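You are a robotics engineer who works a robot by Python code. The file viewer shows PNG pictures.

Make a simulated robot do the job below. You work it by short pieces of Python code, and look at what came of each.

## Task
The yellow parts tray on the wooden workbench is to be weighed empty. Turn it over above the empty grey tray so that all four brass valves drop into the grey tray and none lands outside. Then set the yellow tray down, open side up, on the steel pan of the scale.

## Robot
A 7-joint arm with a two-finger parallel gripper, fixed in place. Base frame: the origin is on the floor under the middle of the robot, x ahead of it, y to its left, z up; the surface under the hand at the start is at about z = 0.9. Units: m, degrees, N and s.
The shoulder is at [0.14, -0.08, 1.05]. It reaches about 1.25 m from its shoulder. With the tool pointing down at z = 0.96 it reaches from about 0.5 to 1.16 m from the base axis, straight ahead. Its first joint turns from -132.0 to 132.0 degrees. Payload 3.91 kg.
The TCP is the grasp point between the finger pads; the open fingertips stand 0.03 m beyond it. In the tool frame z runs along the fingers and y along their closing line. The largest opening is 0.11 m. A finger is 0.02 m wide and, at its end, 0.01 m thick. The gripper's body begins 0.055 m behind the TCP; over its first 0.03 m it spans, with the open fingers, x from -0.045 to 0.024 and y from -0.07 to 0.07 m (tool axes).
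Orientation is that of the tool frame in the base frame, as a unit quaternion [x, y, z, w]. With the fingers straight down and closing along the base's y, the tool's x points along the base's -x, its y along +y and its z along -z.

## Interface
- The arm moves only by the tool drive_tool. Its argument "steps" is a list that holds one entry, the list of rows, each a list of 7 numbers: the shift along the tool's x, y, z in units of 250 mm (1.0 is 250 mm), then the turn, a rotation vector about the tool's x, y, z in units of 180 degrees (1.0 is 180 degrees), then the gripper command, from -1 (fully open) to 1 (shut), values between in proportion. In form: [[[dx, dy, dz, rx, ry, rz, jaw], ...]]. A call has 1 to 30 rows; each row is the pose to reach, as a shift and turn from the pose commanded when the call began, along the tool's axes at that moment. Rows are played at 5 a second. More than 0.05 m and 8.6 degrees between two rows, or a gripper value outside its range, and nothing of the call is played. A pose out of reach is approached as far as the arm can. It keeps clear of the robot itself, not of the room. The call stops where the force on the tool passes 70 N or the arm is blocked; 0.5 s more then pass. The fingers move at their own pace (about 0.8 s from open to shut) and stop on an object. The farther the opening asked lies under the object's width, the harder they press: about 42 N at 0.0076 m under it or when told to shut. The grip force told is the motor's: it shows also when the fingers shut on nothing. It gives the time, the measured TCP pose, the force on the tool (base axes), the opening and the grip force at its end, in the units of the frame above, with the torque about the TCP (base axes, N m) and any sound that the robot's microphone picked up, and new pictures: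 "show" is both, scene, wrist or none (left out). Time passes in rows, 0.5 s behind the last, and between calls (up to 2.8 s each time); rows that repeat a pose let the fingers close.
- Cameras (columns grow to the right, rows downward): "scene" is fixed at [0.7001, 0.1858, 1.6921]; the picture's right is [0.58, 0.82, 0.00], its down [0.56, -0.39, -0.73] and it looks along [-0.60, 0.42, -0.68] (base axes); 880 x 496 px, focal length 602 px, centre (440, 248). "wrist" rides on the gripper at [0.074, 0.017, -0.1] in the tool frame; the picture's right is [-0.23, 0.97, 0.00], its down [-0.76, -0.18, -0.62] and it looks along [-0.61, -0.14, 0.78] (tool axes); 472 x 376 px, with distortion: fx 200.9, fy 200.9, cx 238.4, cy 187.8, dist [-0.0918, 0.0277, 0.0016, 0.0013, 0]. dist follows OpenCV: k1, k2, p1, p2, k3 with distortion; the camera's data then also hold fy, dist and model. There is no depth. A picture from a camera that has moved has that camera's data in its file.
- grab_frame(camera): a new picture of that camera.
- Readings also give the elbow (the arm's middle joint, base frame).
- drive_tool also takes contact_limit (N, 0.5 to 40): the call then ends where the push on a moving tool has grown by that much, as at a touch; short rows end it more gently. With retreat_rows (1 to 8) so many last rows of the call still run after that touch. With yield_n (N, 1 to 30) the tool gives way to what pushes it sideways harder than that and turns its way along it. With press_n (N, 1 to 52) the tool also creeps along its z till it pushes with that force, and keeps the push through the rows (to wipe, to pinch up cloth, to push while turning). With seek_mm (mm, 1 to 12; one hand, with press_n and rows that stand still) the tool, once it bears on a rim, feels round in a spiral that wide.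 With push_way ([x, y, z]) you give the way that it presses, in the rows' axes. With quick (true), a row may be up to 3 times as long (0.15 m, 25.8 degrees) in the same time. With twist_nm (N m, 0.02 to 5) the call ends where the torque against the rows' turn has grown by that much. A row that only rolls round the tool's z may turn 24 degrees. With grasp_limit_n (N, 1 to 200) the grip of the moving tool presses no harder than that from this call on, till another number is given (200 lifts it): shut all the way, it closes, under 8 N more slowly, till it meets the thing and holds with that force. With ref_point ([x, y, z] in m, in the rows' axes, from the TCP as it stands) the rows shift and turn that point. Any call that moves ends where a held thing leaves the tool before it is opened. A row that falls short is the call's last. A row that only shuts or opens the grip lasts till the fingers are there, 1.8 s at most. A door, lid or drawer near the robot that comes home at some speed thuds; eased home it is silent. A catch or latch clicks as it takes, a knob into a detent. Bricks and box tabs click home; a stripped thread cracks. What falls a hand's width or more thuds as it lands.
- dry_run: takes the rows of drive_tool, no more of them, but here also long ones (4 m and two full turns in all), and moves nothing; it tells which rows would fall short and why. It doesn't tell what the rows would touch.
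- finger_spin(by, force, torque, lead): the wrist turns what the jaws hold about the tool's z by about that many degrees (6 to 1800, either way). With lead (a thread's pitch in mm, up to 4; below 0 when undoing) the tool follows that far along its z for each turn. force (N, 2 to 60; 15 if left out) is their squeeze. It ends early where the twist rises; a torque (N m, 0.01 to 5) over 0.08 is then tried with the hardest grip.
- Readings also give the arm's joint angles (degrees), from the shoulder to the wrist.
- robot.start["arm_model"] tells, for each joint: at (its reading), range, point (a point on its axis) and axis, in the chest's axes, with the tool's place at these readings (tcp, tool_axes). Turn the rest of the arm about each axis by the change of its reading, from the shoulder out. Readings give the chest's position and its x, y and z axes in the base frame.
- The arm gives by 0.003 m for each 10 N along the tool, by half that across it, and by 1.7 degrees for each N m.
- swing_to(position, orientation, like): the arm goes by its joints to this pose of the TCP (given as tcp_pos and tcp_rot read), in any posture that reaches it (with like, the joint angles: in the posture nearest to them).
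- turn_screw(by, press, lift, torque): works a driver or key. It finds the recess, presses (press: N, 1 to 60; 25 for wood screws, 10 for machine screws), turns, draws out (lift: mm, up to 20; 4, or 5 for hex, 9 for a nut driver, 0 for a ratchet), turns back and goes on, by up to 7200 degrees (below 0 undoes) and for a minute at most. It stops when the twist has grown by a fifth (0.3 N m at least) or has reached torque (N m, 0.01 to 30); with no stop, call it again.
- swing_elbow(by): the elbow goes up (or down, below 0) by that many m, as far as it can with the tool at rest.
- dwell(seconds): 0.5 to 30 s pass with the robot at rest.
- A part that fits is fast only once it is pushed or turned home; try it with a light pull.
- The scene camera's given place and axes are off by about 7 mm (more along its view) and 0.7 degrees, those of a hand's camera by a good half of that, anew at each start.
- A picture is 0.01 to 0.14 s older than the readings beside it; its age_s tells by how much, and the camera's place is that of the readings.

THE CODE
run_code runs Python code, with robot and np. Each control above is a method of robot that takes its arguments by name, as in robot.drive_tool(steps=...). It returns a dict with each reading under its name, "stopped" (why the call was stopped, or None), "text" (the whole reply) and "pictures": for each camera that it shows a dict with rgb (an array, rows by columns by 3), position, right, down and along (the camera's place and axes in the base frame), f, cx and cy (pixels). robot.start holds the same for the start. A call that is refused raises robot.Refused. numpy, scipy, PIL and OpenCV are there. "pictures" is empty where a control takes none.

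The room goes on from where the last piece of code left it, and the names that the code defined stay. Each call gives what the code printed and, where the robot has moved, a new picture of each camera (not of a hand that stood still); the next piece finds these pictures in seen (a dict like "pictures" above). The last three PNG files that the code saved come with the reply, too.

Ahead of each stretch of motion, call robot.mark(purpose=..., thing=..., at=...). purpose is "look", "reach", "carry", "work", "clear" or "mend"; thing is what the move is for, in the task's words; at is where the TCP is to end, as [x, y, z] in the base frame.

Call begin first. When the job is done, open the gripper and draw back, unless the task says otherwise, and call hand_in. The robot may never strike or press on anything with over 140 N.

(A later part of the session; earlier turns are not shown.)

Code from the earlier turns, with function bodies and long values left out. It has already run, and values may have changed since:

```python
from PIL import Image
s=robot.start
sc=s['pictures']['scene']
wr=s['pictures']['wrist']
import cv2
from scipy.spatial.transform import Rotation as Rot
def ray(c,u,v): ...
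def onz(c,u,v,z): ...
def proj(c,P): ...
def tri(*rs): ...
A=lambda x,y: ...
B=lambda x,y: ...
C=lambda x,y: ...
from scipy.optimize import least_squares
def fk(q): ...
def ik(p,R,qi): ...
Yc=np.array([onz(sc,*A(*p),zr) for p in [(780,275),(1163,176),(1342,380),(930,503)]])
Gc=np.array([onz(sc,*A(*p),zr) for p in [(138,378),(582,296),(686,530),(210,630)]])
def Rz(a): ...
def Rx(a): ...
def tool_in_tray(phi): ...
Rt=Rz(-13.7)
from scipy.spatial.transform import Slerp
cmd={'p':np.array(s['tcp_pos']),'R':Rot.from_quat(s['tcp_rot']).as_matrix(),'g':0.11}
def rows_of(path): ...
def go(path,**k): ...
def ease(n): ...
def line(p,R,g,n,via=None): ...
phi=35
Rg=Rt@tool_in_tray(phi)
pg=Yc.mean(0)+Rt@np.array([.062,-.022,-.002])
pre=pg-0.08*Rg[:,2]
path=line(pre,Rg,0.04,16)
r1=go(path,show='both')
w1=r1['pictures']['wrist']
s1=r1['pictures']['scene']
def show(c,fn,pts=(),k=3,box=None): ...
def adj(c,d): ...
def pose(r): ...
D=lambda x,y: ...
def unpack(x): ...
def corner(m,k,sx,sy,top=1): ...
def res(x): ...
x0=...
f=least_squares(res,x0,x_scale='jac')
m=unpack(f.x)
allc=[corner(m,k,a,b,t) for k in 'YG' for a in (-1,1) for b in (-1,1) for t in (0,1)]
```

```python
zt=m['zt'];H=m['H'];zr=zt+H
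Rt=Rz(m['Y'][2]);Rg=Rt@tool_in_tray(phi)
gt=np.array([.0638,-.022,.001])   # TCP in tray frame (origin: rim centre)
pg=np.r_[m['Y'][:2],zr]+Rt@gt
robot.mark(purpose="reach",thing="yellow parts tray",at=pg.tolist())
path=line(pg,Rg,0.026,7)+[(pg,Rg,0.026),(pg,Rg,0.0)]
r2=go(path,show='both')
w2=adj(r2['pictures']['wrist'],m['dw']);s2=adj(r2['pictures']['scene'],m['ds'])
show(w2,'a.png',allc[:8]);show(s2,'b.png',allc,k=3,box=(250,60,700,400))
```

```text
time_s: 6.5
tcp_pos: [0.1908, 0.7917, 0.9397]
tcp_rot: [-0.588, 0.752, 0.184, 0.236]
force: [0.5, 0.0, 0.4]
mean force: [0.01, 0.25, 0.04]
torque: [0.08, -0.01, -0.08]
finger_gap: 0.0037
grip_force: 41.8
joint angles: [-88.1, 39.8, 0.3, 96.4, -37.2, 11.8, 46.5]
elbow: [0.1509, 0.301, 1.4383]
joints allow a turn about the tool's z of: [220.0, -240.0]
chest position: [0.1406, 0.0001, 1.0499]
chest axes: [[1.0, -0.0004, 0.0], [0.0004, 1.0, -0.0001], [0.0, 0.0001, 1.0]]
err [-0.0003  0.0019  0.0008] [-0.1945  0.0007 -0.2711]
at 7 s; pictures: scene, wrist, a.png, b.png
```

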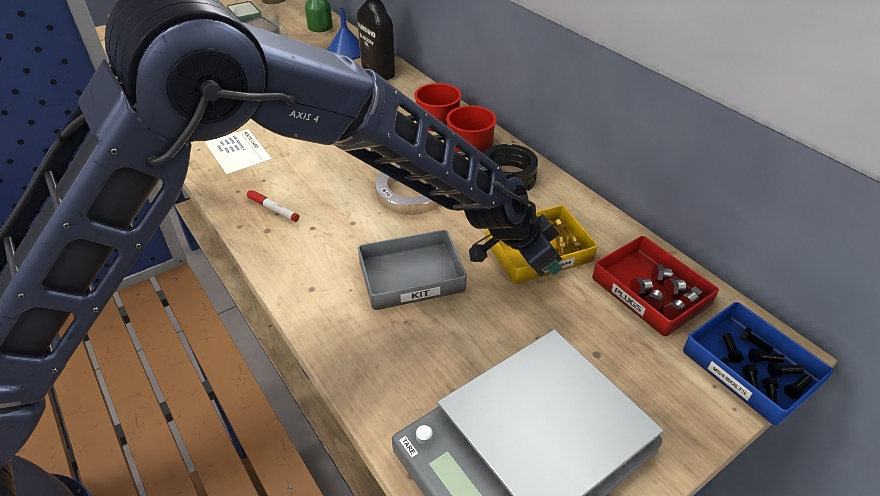

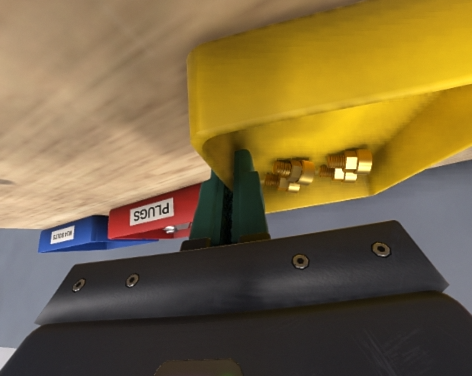

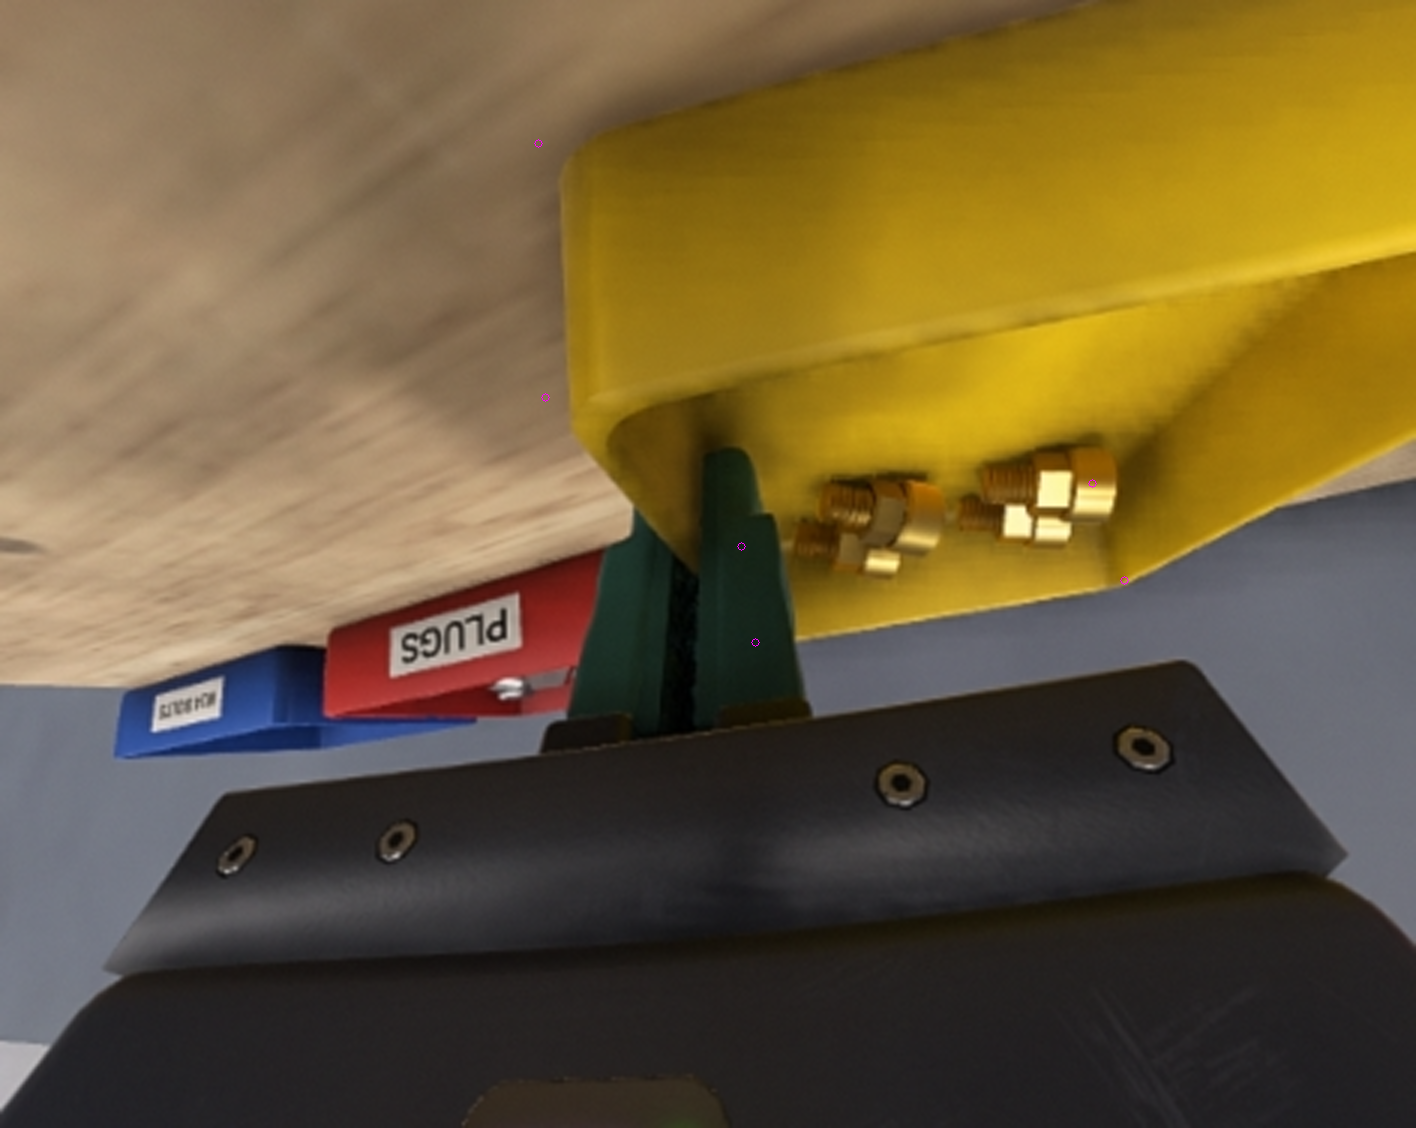

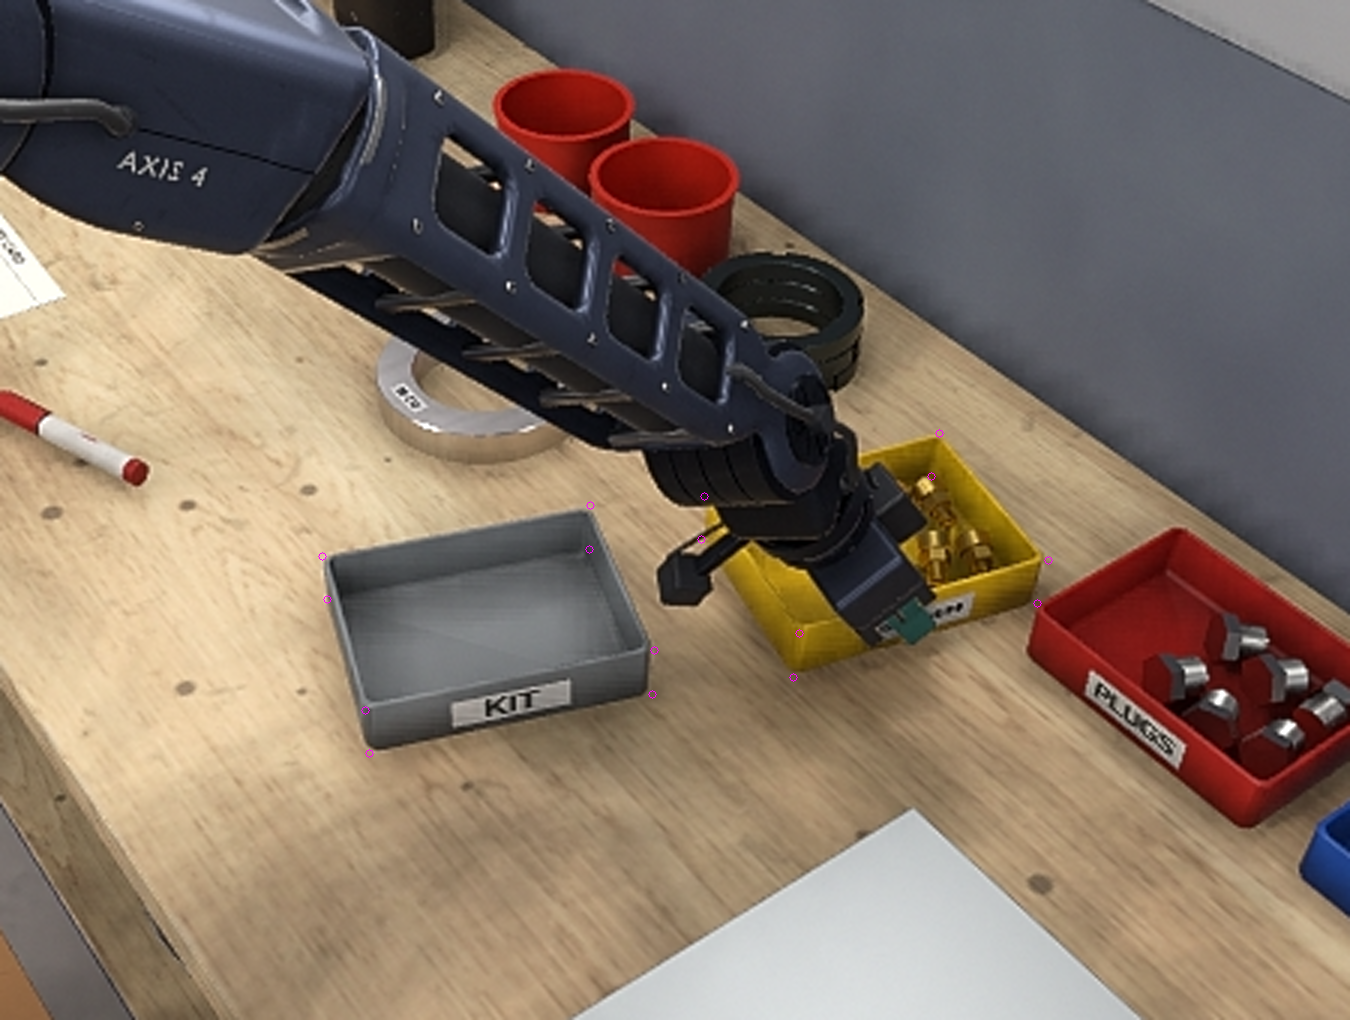

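```python
p2,R2=pose(r2)
gt=Rt.T@(p2-np.r_[m['Y'][:2],zr]);TT=Rt.T@R2;print(gt)
L2,W2=.085,.065
yawP=m['G'][2]-90;Gm=np.r_[m['G'][:2],zr];hdir=Rz(yawP)[:,1]
def tcp_from_tray(c,R):return (c+R@gt,R@TT,0.0)
def pour_tray(th,h=None,dz=None):
    R=Rz(yawP)@Rx(-th)
    if h is None:h=-.012
    if dz is None:dz=np.interp(th,[40,60,75,90,105,120,128,135,145,160],[.05,.032,.021,.010,.003,.003,.008,.03,.075,.15])
    return Gm+hdir*h+[0,0,dz]-R@[0,L2,0],R
def sm(x):x=np.clip(x,0,1);return x*x*(3-2*x)
def bez(P,u):return (1-u)**3*P[0]+3*u*(1-u)**2*P[1]+3*u*u*(1-u)*P[2]+u**3*P[3]
box=np.array([[a*W2,b*L2,-t*H] for a in (-1,1) for b in (-1,1) for t in (0,1)])
def check(path,q):
    q=np.array(q,float);pp,RR=cmd['p'],cmd['R']
    for p,R,g in path:
        Rtr=R@TT.T;c=p-Rtr@gt;X=c+box@Rtr.T;q,e=ik(p,R,q)
        body=p+np.array([[x,y,z] for x in(-.045,.03) for y in(-.07,.07) for z in(-.055,-.11)])@R.T
        print('c',c.round(3),'low %.3f cam %.3f body %.3f'%(X[:,2].min(),(p+R@[.074,.017,-.1])[2],body[:,2].min()),'wrist',(p-.205*R[:,2]).round(3),q.round(0),round(e,1),'step %.3f %.1f'%(np.linalg.norm(p-pp),np.degrees(Rot.from_matrix(RR.T@R).magnitude())))
        pp,RR=p,R
c0=cmd['p']-Rt@gt;c1,_=pour_tray(40)
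n=25;carry=[]
for t in np.arange(1,n+1)/n:
    u=.5*sm(t)+.5*t
    c=bez([c0,c0+[0,0,.15],c1+[.03,.08,.03],c1],u)
    R=Rz(m['Y'][2]+(yawP-m['Y'][2])*sm((t-.14)/.86))@Rx(-40*sm((t-.4)/.6))
    carry.append(tcp_from_tray(c,R))
rest=[tcp_from_tray(*pour_tray(th)) for th in (60,75,90,105,120,128,135,145,160)]
check(carry+rest,r2['joint angles'])
print(robot.dry_run(steps=[rows_of(carry[::2]+rest)])['text'])
```

```text
[ 0.0631 -0.0203  0.0018]
c [0.134 0.824 0.947] low 0.910 cam 0.989 body 0.977 wrist [0.163 0.676 1.117] [-88.  39.   1.  97. -37.  13.  46.] 0.0 step 0.010 0.3
c [0.134 0.824 0.958] low 0.921 cam 1.000 body 0.988 wrist [0.162 0.675 1.128] [-87.  38.   2.  96. -37.  14.  45.] 0.0 step 0.011 0.0
c [0.132 0.822 0.97 ] low 0.933 cam 1.012 body 1.000 wrist [0.16  0.674 1.14 ] [-86.  37.   3.  97. -36.  15.  45.] 0.0 step 0.012 0.0
c [0.13  0.82  0.982] low 0.945 cam 1.024 body 1.012 wrist [0.158 0.672 1.152] [-86.  36.   3.  97. -36.  16.  45.] 0.0 step 0.013 0.2
c [0.127 0.816 0.995] low 0.957 cam 1.036 body 1.024 wrist [0.151 0.668 1.165] [-87.  35.   3.  97. -36.  17.  46.] 0.0 step 0.014 1.2
c [0.122 0.812 1.007] low 0.969 cam 1.048 body 1.036 wrist [0.141 0.662 1.177] [-89.  34.   1.  98. -36.  18.  48.] 0.0 step 0.015 2.2
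c [0.116 0.806 1.018] low 0.981 cam 1.059 body 1.047 wrist [0.127 0.655 1.188] [-92.  33.  -2.  98. -36.  20.  53.] 0.0 step 0.016 3.2
c [0.109 0.798 1.028] low 0.991 cam 1.069 body 1.058 wrist [0.109 0.648 1.198] [-96.  31.  -5.  99. -36.  22.  58.] 0.0 step 0.018 4.0
c [0.101 0.79  1.037] low 1.000 cam 1.078 body 1.067 wrist [0.089 0.64  1.207] [-100.   30.   -8.  100.  -37.   25.   64.] 0.0 step 0.019 4.8
c [0.092 0.78  1.044] low 1.007 cam 1.086 body 1.074 wrist [0.066 0.632 1.215] [-104.   30.  -11.  101.  -37.   28.   71.] 0.0 step 0.021 5.4
c [0.083 0.769 1.051] low 1.013 cam 1.094 body 1.081 wrist [0.042 0.626 1.222] [-108.   29.  -13.  101.  -37.   32.   77.] 0.0 step 0.022 5.9
c [0.072 0.758 1.055] low 1.015 cam 1.102 body 1.088 wrist [0.019 0.622 1.23 ] [-110.   29.  -13.  100.  -35.   38.   82.] 0.0 step 0.023 6.4
c [0.062 0.745 1.059] low 1.016 cam 1.110 body 1.094 wrist [-0.001  0.621  1.238] [-112.   28.  -13.  100.  -32.   43.   86.] 0.0 step 0.024 6.9
c [0.051 0.732 1.061] low 1.014 cam 1.119 body 1.100 wrist [-0.018  0.62   1.247] [-113.   28.  -13.   99.  -28.   48.   90.] 0.0 step 0.024 7.2
c [0.04  0.719 1.062] low 1.010 cam 1.128 body 1.105 wrist [-0.031  0.62   1.254] [-113.   28.  -12.   98.  -23.   52.   93.] 0.0 step 0.023 7.5
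c [0.03  0.706 1.062] low 1.005 cam 1.136 body 1.109 wrist [-0.04   0.619  1.26 ] [-113.   28.  -12.   98.  -19.   55.   97.] 0.0 step 0.022 7.6
c [0.02  0.693 1.061] low 0.999 cam 1.143 body 1.113 wrist [-0.045  0.617  1.265] [-113.   27.  -11.   98.  -14.   57.  101.] 0.0 step 0.021 7.5
c [0.011 0.68  1.059] low 0.993 cam 1.150 body 1.115 wrist [-0.047  0.613  1.268] [-113.   27.  -10.   98.   -9.   58.  105.] 0.0 step 0.019 7.3
c [0.004 0.668 1.057] low 0.987 cam 1.155 body 1.117 wrist [-0.047  0.607  1.27 ] [-113.   26.  -10.   99.   -5.   58.  108.] 0.0 step 0.017 6.9
c [-0.003  0.657  1.055] low 0.980 cam 1.159 body 1.118 wrist [-0.045  0.599  1.27 ] [-112.   25.   -9.  100.   -1.   57.  111.] 0.0 step 0.015 6.3
c [-0.009  0.647  1.052] low 0.975 cam 1.162 body 1.118 wrist [-0.043  0.59   1.269] [-112.   25.   -9.  101.    3.   55.  114.] 0.0 step 0.013 5.5
c [-0.014  0.638  1.049] low 0.969 cam 1.164 body 1.117 wrist [-0.041  0.581  1.268] [-112.   24.   -8.  103.    5.   53.  116.] 0.0 step 0.011 4.6
c [-0.018  0.63   1.047] low 0.965 cam 1.165 body 1.113 wrist [-0.039  0.572  1.265] [-112.   23.   -8.  104.    8.   52.  117.] 0.0 step 0.009 3.5
c [-0.021  0.624  1.045] low 0.962 cam 1.164 body 1.110 wrist [-0.039  0.564  1.263] [-112.   22.   -8.  105.    9.   50.  118.] 0.0 step 0.007 2.2
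c [-0.023  0.618  1.043] low 0.959 cam 1.163 body 1.107 wrist [-0.04   0.558  1.261] [-112.   22.   -8.  106.   10.   49.  118.] 0.0 step 0.006 0.8
c [-0.002  0.611  1.044] low 0.951 cam 1.184 body 1.092 wrist [0.052 0.526 1.247] [-99.  18.  -0. 114.  35.  41.  92.] 0.0 step 0.029 20.0
c [0.018 0.604 1.041] low 0.949 cam 1.185 body 1.074 wrist [0.118 0.502 1.218] [-89.  18.   4. 119.  58.  43.  68.] 0.0 step 0.026 15.0
c [0.038 0.597 1.033] low 0.948 cam 1.171 body 1.047 wrist [0.178 0.481 1.17 ] [-81.  20.   6. 123.  77.  52.  46.] 0.0 step 0.028 15.0
c [0.059 0.589 1.023] low 0.941 cam 1.146 body 1.018 wrist [0.227 0.464 1.112] [-75.  25.   7. 126.  87.  65.  32.] 0.0 step 0.029 15.0
c [0.078 0.582 1.015] low 0.941 cam 1.113 body 0.991 wrist [0.261 0.452 1.048] [-69.  31.   9. 127.  92.  79.  22.] 0.0 step 0.027 15.0
c [0.088 0.579 1.013] low 0.946 cam 1.096 body 0.976 wrist [0.273 0.448 1.016] [-67.  34.  11. 127.  94.  86.  19.] 0.0 step 0.013 8.0
c [0.095 0.577 1.028] low 0.968 cam 1.096 body 0.977 wrist [0.279 0.445 1.005] [-65.  36.  12. 127.  95.  92.  17.] 0.0 step 0.016 7.0
c [0.104 0.573 1.062] low 1.013 cam 1.107 body 0.991 wrist [0.281 0.445 1.001] [-62.  37.  15. 127.  97. 100.  17.] 0.0 step 0.033 10.0
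c [0.114 0.57  1.117] low 1.088 cam 1.125 body 1.022 wrist [0.269 0.449 1.004] [-59.  37.  20. 127. 101. 111.  18.] 0.0 step 0.052 15.0
every row is in reach
at 7 s; pictures: scene, wrist
```

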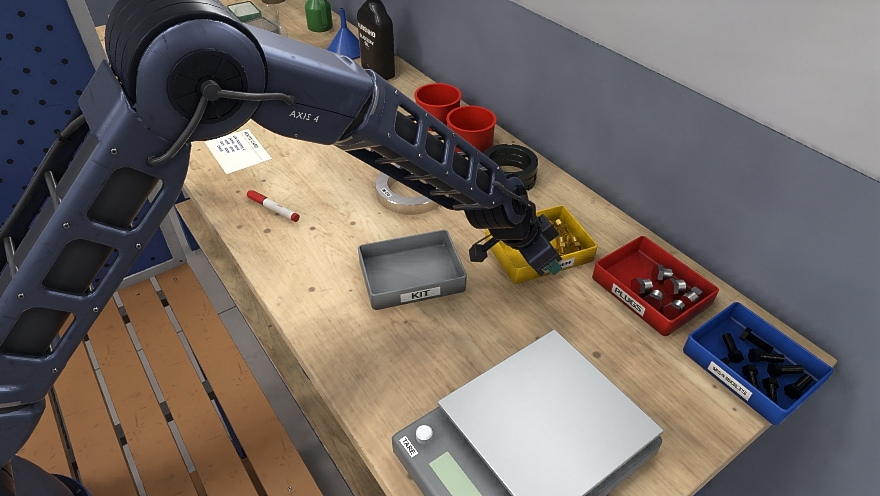

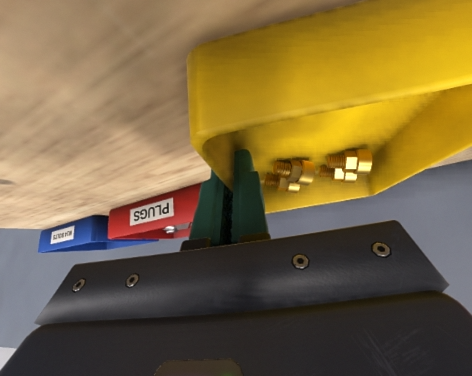

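```python
robot.mark(purpose="carry",thing="yellow parts tray",at=carry[-1][0].tolist())
r3=go(carry[:4],show='both')
def held(r):
    p,R=pose(r);Rtr=R@TT.T;return p-Rtr@gt+box@Rtr.T
def look(r,bx=(250,60,700,400)):
    w=adj(r['pictures']['wrist'],m['dw']);s_=adj(r['pictures']['scene'],m['ds'])
    show(w,'a.png',np.r_[held(r),allc[8:]]);show(s_,'b.png',np.r_[held(r),allc[8:]],k=3,box=bx)
look(r3)
```

```text
time_s: 7.9
tcp_pos: [0.1861, 0.786, 0.9834]
tcp_rot: [-0.587, 0.752, 0.183, 0.237]
force: [0.4, -0.6, 0.4]
torque: [0.0, 0.02, 0.01]
finger_gap: 0.0061
grip_force: 0.0
joint angles: [-86.5, 36.4, 3.1, 96.5, -35.9, 15.7, 44.5]
elbow: [0.158, 0.2748, 1.4614]
joints allow a turn about the tool's z of: [210.0, -240.0]
chest position: [0.1406, 0.0001, 1.0499]
chest axes: [[1.0, -0.0004, 0.0], [0.0004, 1.0, 0.0], [0.0, 0.0, 1.0]]
err [-0.0003  0.001  -0.0007] [ 0.0081 -0.1324  0.0187]
at 8 s; pictures: scene, wrist, a.png, b.png
```

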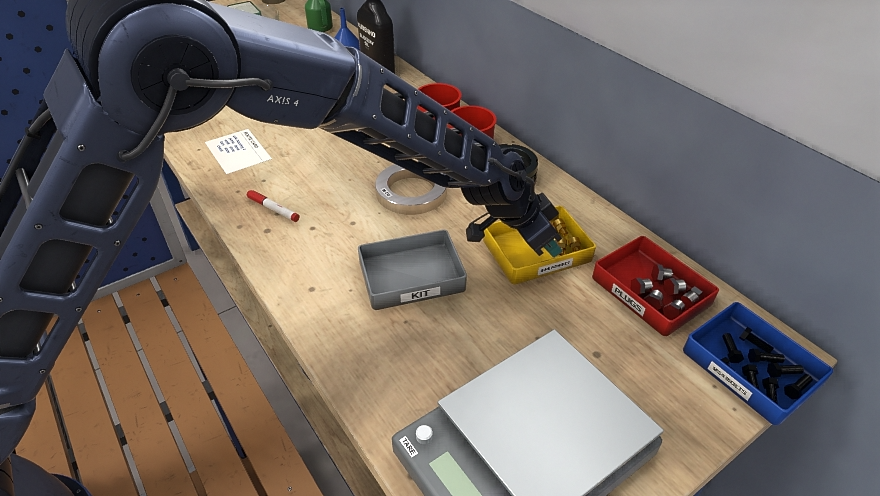

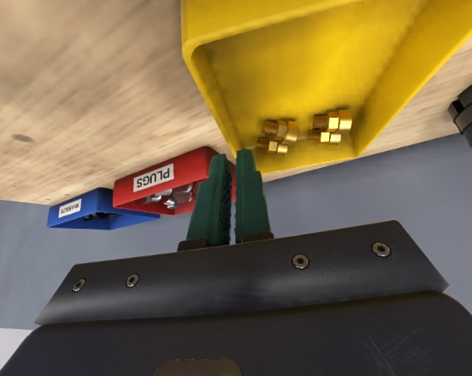

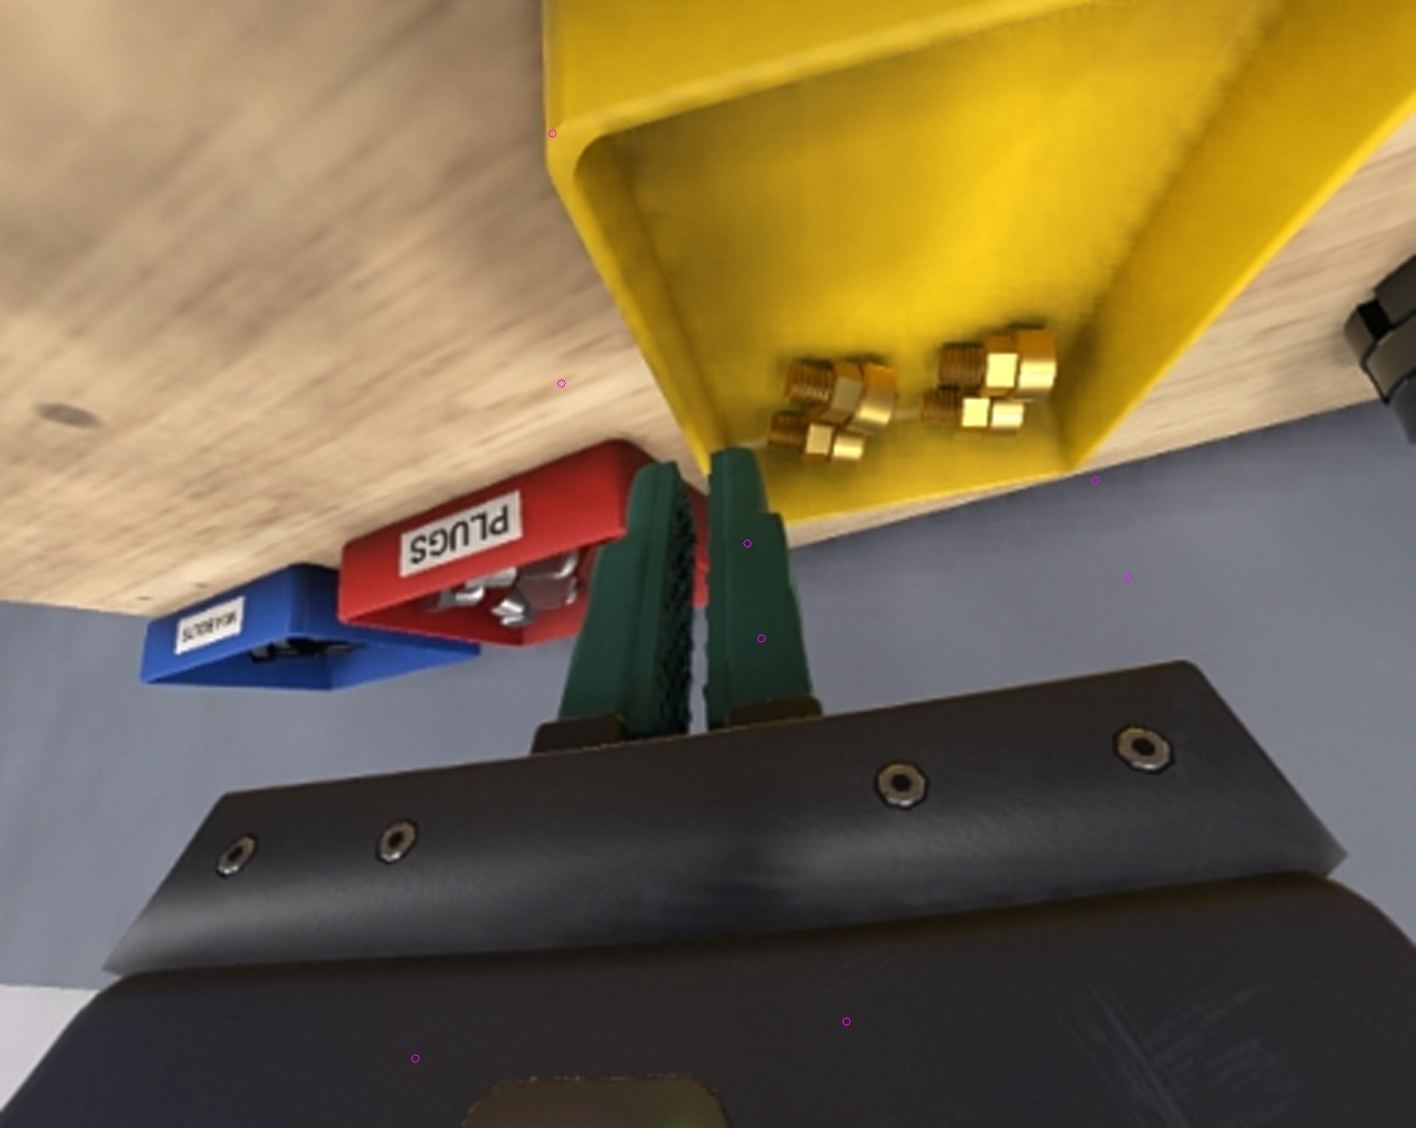

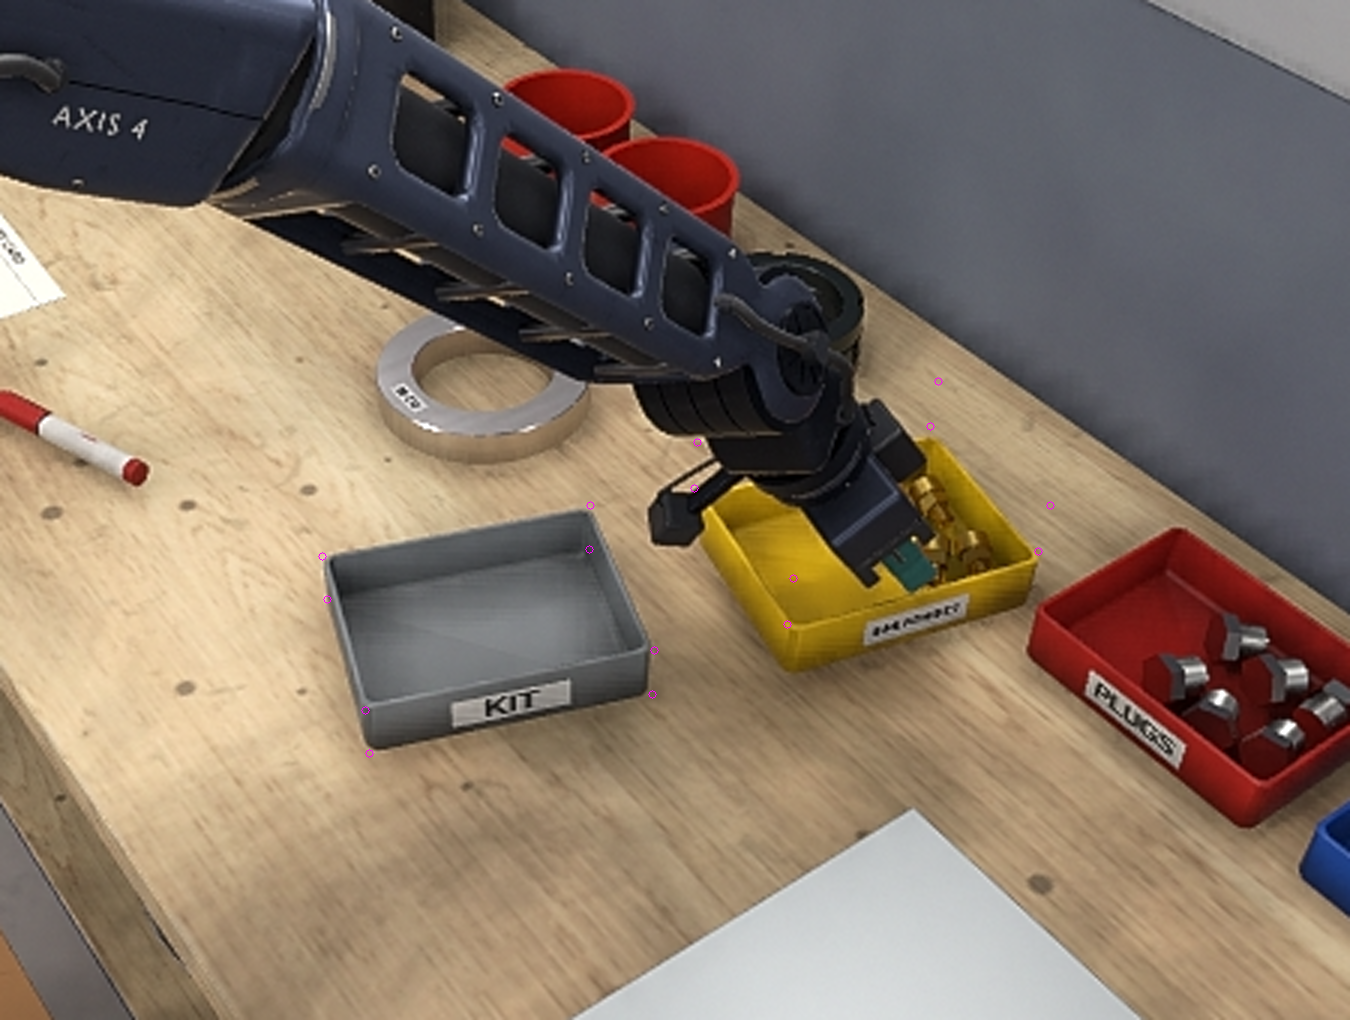

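```python
print({k:v for k,v in r3.items() if k not in('pictures','text')})
print([r[-1] for r in rows_of(carry[:4])])
g=robot.grab_frame(camera='wrist');print(g['text'])
w3=adj(g['pictures']['wrist'],m['dw'])
show(w3,'a.png',allc[:8])
```

```text
{'stopped': None, 'time_s': 7.9, 'tcp_pos': [0.1861, 0.786, 0.9834], 'tcp_rot': [-0.587, 0.752, 0.183, 0.237], 'force': [0.4, -0.6, 0.4], 'torque': [0.0, 0.02, 0.01], 'finger_gap': 0.0061, 'grip_force': 0.0, 'joint angles': [-86.5, 36.4, 3.1, 96.5, -35.9, 15.7, 44.5], 'elbow': [0.158, 0.2748, 1.4614], "joints allow a turn about the tool's z of": [210.0, -240.0], 'chest position': [0.1406, 0.0001, 1.0499], 'chest axes': [[1.0, -0.0004, 0.0], [0.0004, 1.0, 0.0], [0.0, 0.0, 1.0]]}
[1.0, 1.0, 1.0, 1.0]
taken
at 8 s; pictures: a.png
```

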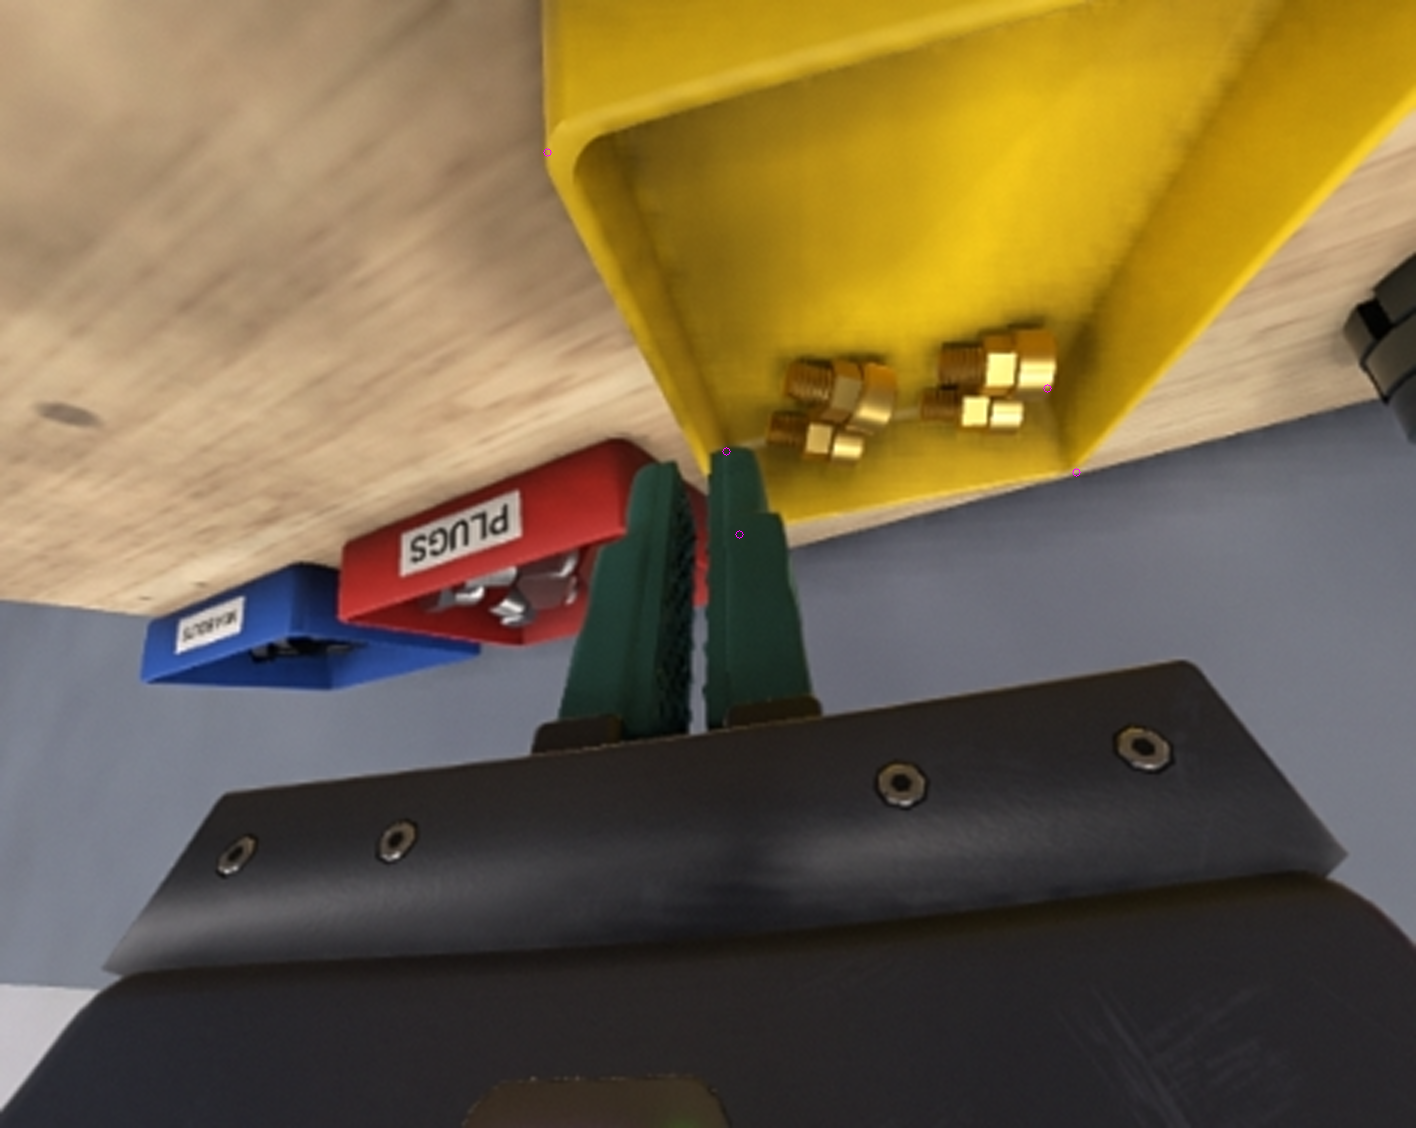

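```python
s3=adj(r3['pictures']['scene'],m['ds'])
def res2(x):
    mm=dict(m);mm['Y']=x;e=[]
    def ln(c,a,b,uvs,top=1):
        P,Q=corner(mm,'Y',*a,top),corner(mm,'Y',*b,top);n=np.cross(P-c['position'],Q-c['position']);n/=np.linalg.norm(n)
        for uv in uvs:e.append(n@ray(c,*uv)[1]*c['f'])
    ln(w3,(1,-1),(1,1),[B(556,192),B(700,468)]);ln(w3,(-1,-1),(-1,1),[B(1410,110),B(1085,462)]);ln(w3,(-1,1),(1,1),[B(790,523),B(1060,474)]);ln(w3,(-1,-1),(1,-1),[B(610,110),B(1000,3)])
    ln(s3,(1,-1),(1,1),[D(805,629),D(1028,563)]);ln(s3,(-1,-1),(1,-1),[D(708,512),D(788,624)]);ln(s3,(-1,1),(1,1),[D(937,442),D(1034,551)])
    return np.array(e)
f2=least_squares(res2,m['Y'],x_scale='jac');print(f2.x,m['Y'],f2.fun.round(1))
Y2=f2.x
assert np.linalg.norm(Y2[:2]-m['Y'][:2])<.007 and abs(Y2[2]-m['Y'][2])<3
phi=38
Rt=Rz(Y2[2]);Rg=Rt@tool_in_tray(phi)
pg=np.r_[Y2[:2],zr]+Rt@np.array([.0636,-.020,-.001])
robot.mark(purpose="mend",thing="yellow parts tray",at=pg.tolist())
cmd['g']=.024
path=[(cmd['p'],cmd['R'],.024)]+line(pg,Rg,0.024,5)+[(pg,Rg,0.024),(pg,Rg,0.0)]
r4=go(path,show='both')
p2,R2=pose(r4);gt=Rt.T@(p2-np.r_[Y2[:2],zr]);TT=Rt.T@R2;print(gt)
look(r4)
```

```text
[  0.1344   0.8231 -13.4015] [  0.1343   0.8263 -13.6986] [ 0.5  0.9 -1.  -0.1 -0.5 -0.6  0.3 -0.5 -1.4 -1.1  0.5 -0.1  0.9  0.4]
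time_s: 10.7
tcp_pos: [0.1911, 0.79, 0.9372]
tcp_rot: [-0.586, 0.741, 0.201, 0.257]
force: [-0.4, 0.1, 0.1]
mean force: [0.09, 0.15, 0.0]
torque: [0.13, 0.01, 0.0]
finger_gap: 0.0034
grip_force: 41.6
joint angles: [-93.0, 39.8, -6.4, 98.2, -38.3, 6.2, 49.6]
elbow: [0.123, 0.2985, 1.4385]
joints allow a turn about the tool's z of: [220.0, -250.0]
chest position: [0.1406, 0.0001, 1.0499]
chest axes: [[1.0, -0.0004, 0.0], [0.0004, 1.0, 0.0], [0.0, 0.0, 1.0]]
err [-0.0006  0.0011  0.0003] [ 0.0585 -0.2098  0.0114]
[ 0.0628 -0.019  -0.0007]
at 11 s; pictures: scene, wrist, a.png, b.png
```

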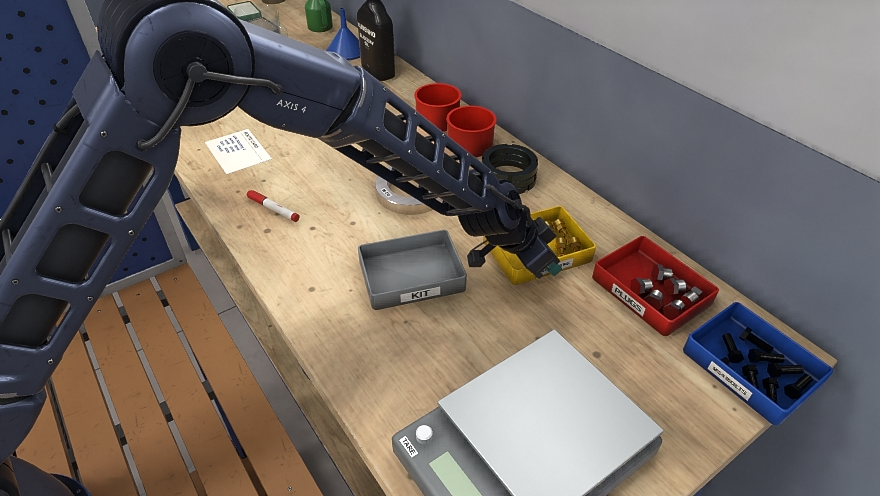

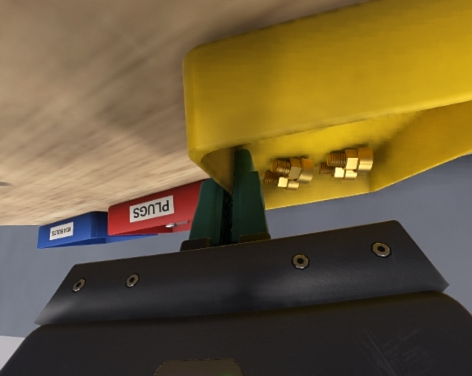

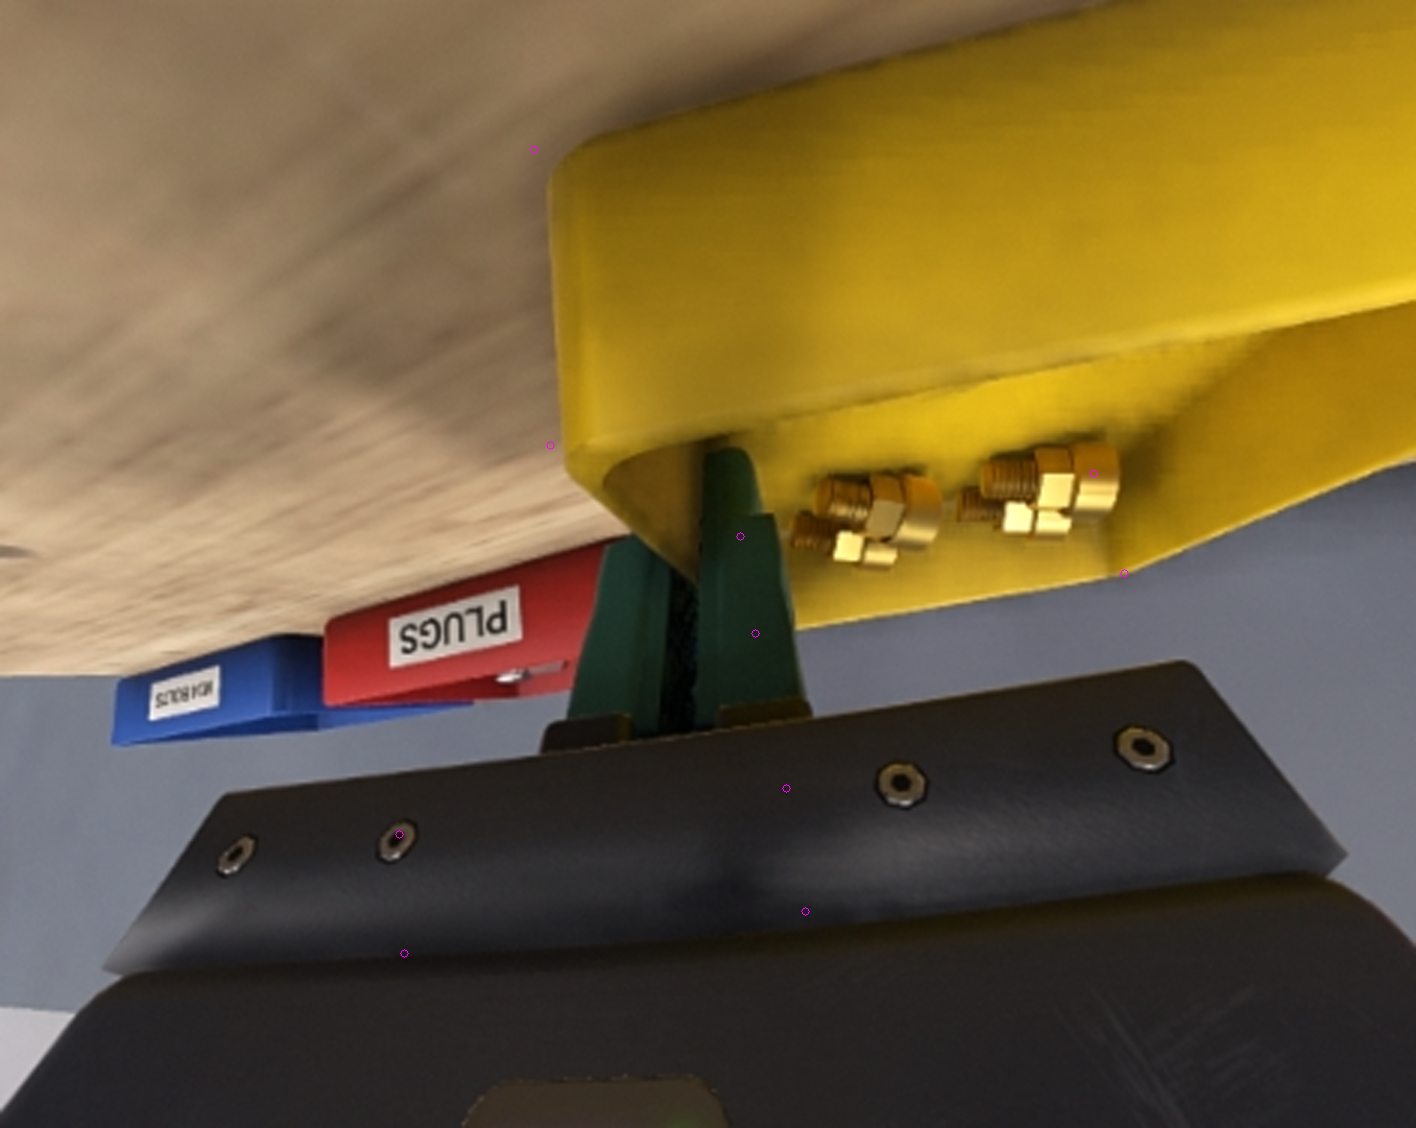

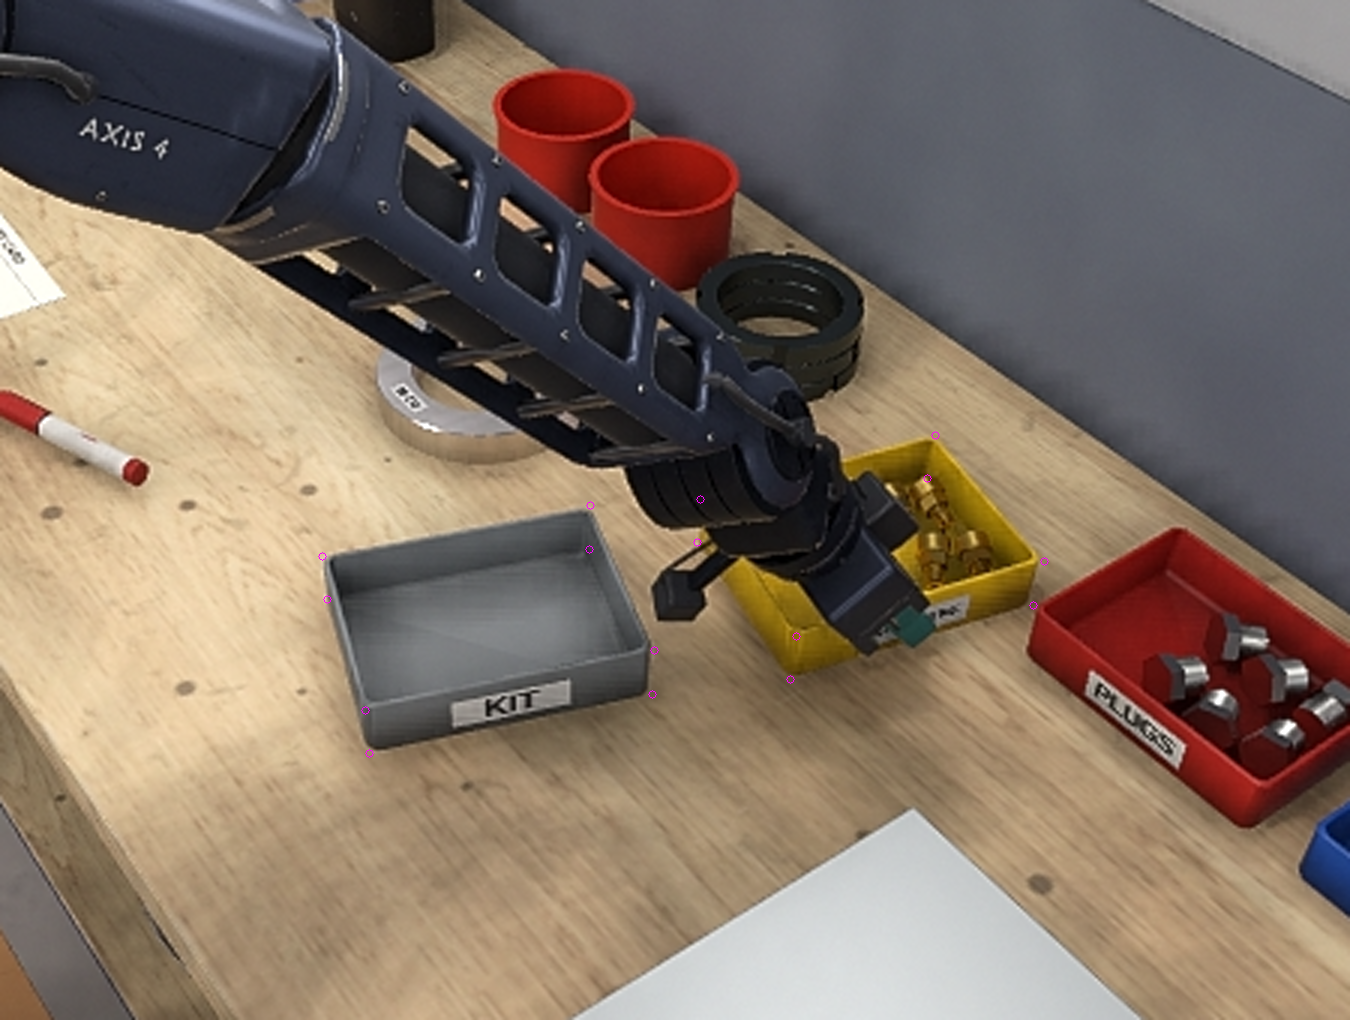

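```python
robot.mark(purpose="carry",thing="yellow parts tray",at=tcp_from_tray(*pour_tray(40))[0].tolist())
r5=go(line(cmd['p']+[0,0,.03],cmd['R'],0.0,4),show='both')
look(r5)
```

```text
time_s: 12.0
tcp_pos: [0.1928, 0.7898, 0.9667]
tcp_rot: [-0.585, 0.743, 0.202, 0.255]
force: [-0.1, -0.5, -3.0]
torque: [-0.2, -0.12, 0.0]
finger_gap: 0.0032
grip_force: 42.1
joint angles: [-90.2, 37.5, -2.7, 97.8, -37.6, 9.3, 47.4]
elbow: [0.1417, 0.2841, 1.4522]
joints allow a turn about the tool's z of: [220.0, -250.0]
chest position: [0.1406, 0.0002, 1.0499]
chest axes: [[1.0, -0.0004, 0.0], [0.0004, 1.0, -0.0001], [0.0, 0.0001, 1.0]]
err [ 0.0011  0.0009 -0.0002] [-0.0078  0.1092 -0.1324]
at 12 s; pictures: scene, wrist, a.png, b.png
```

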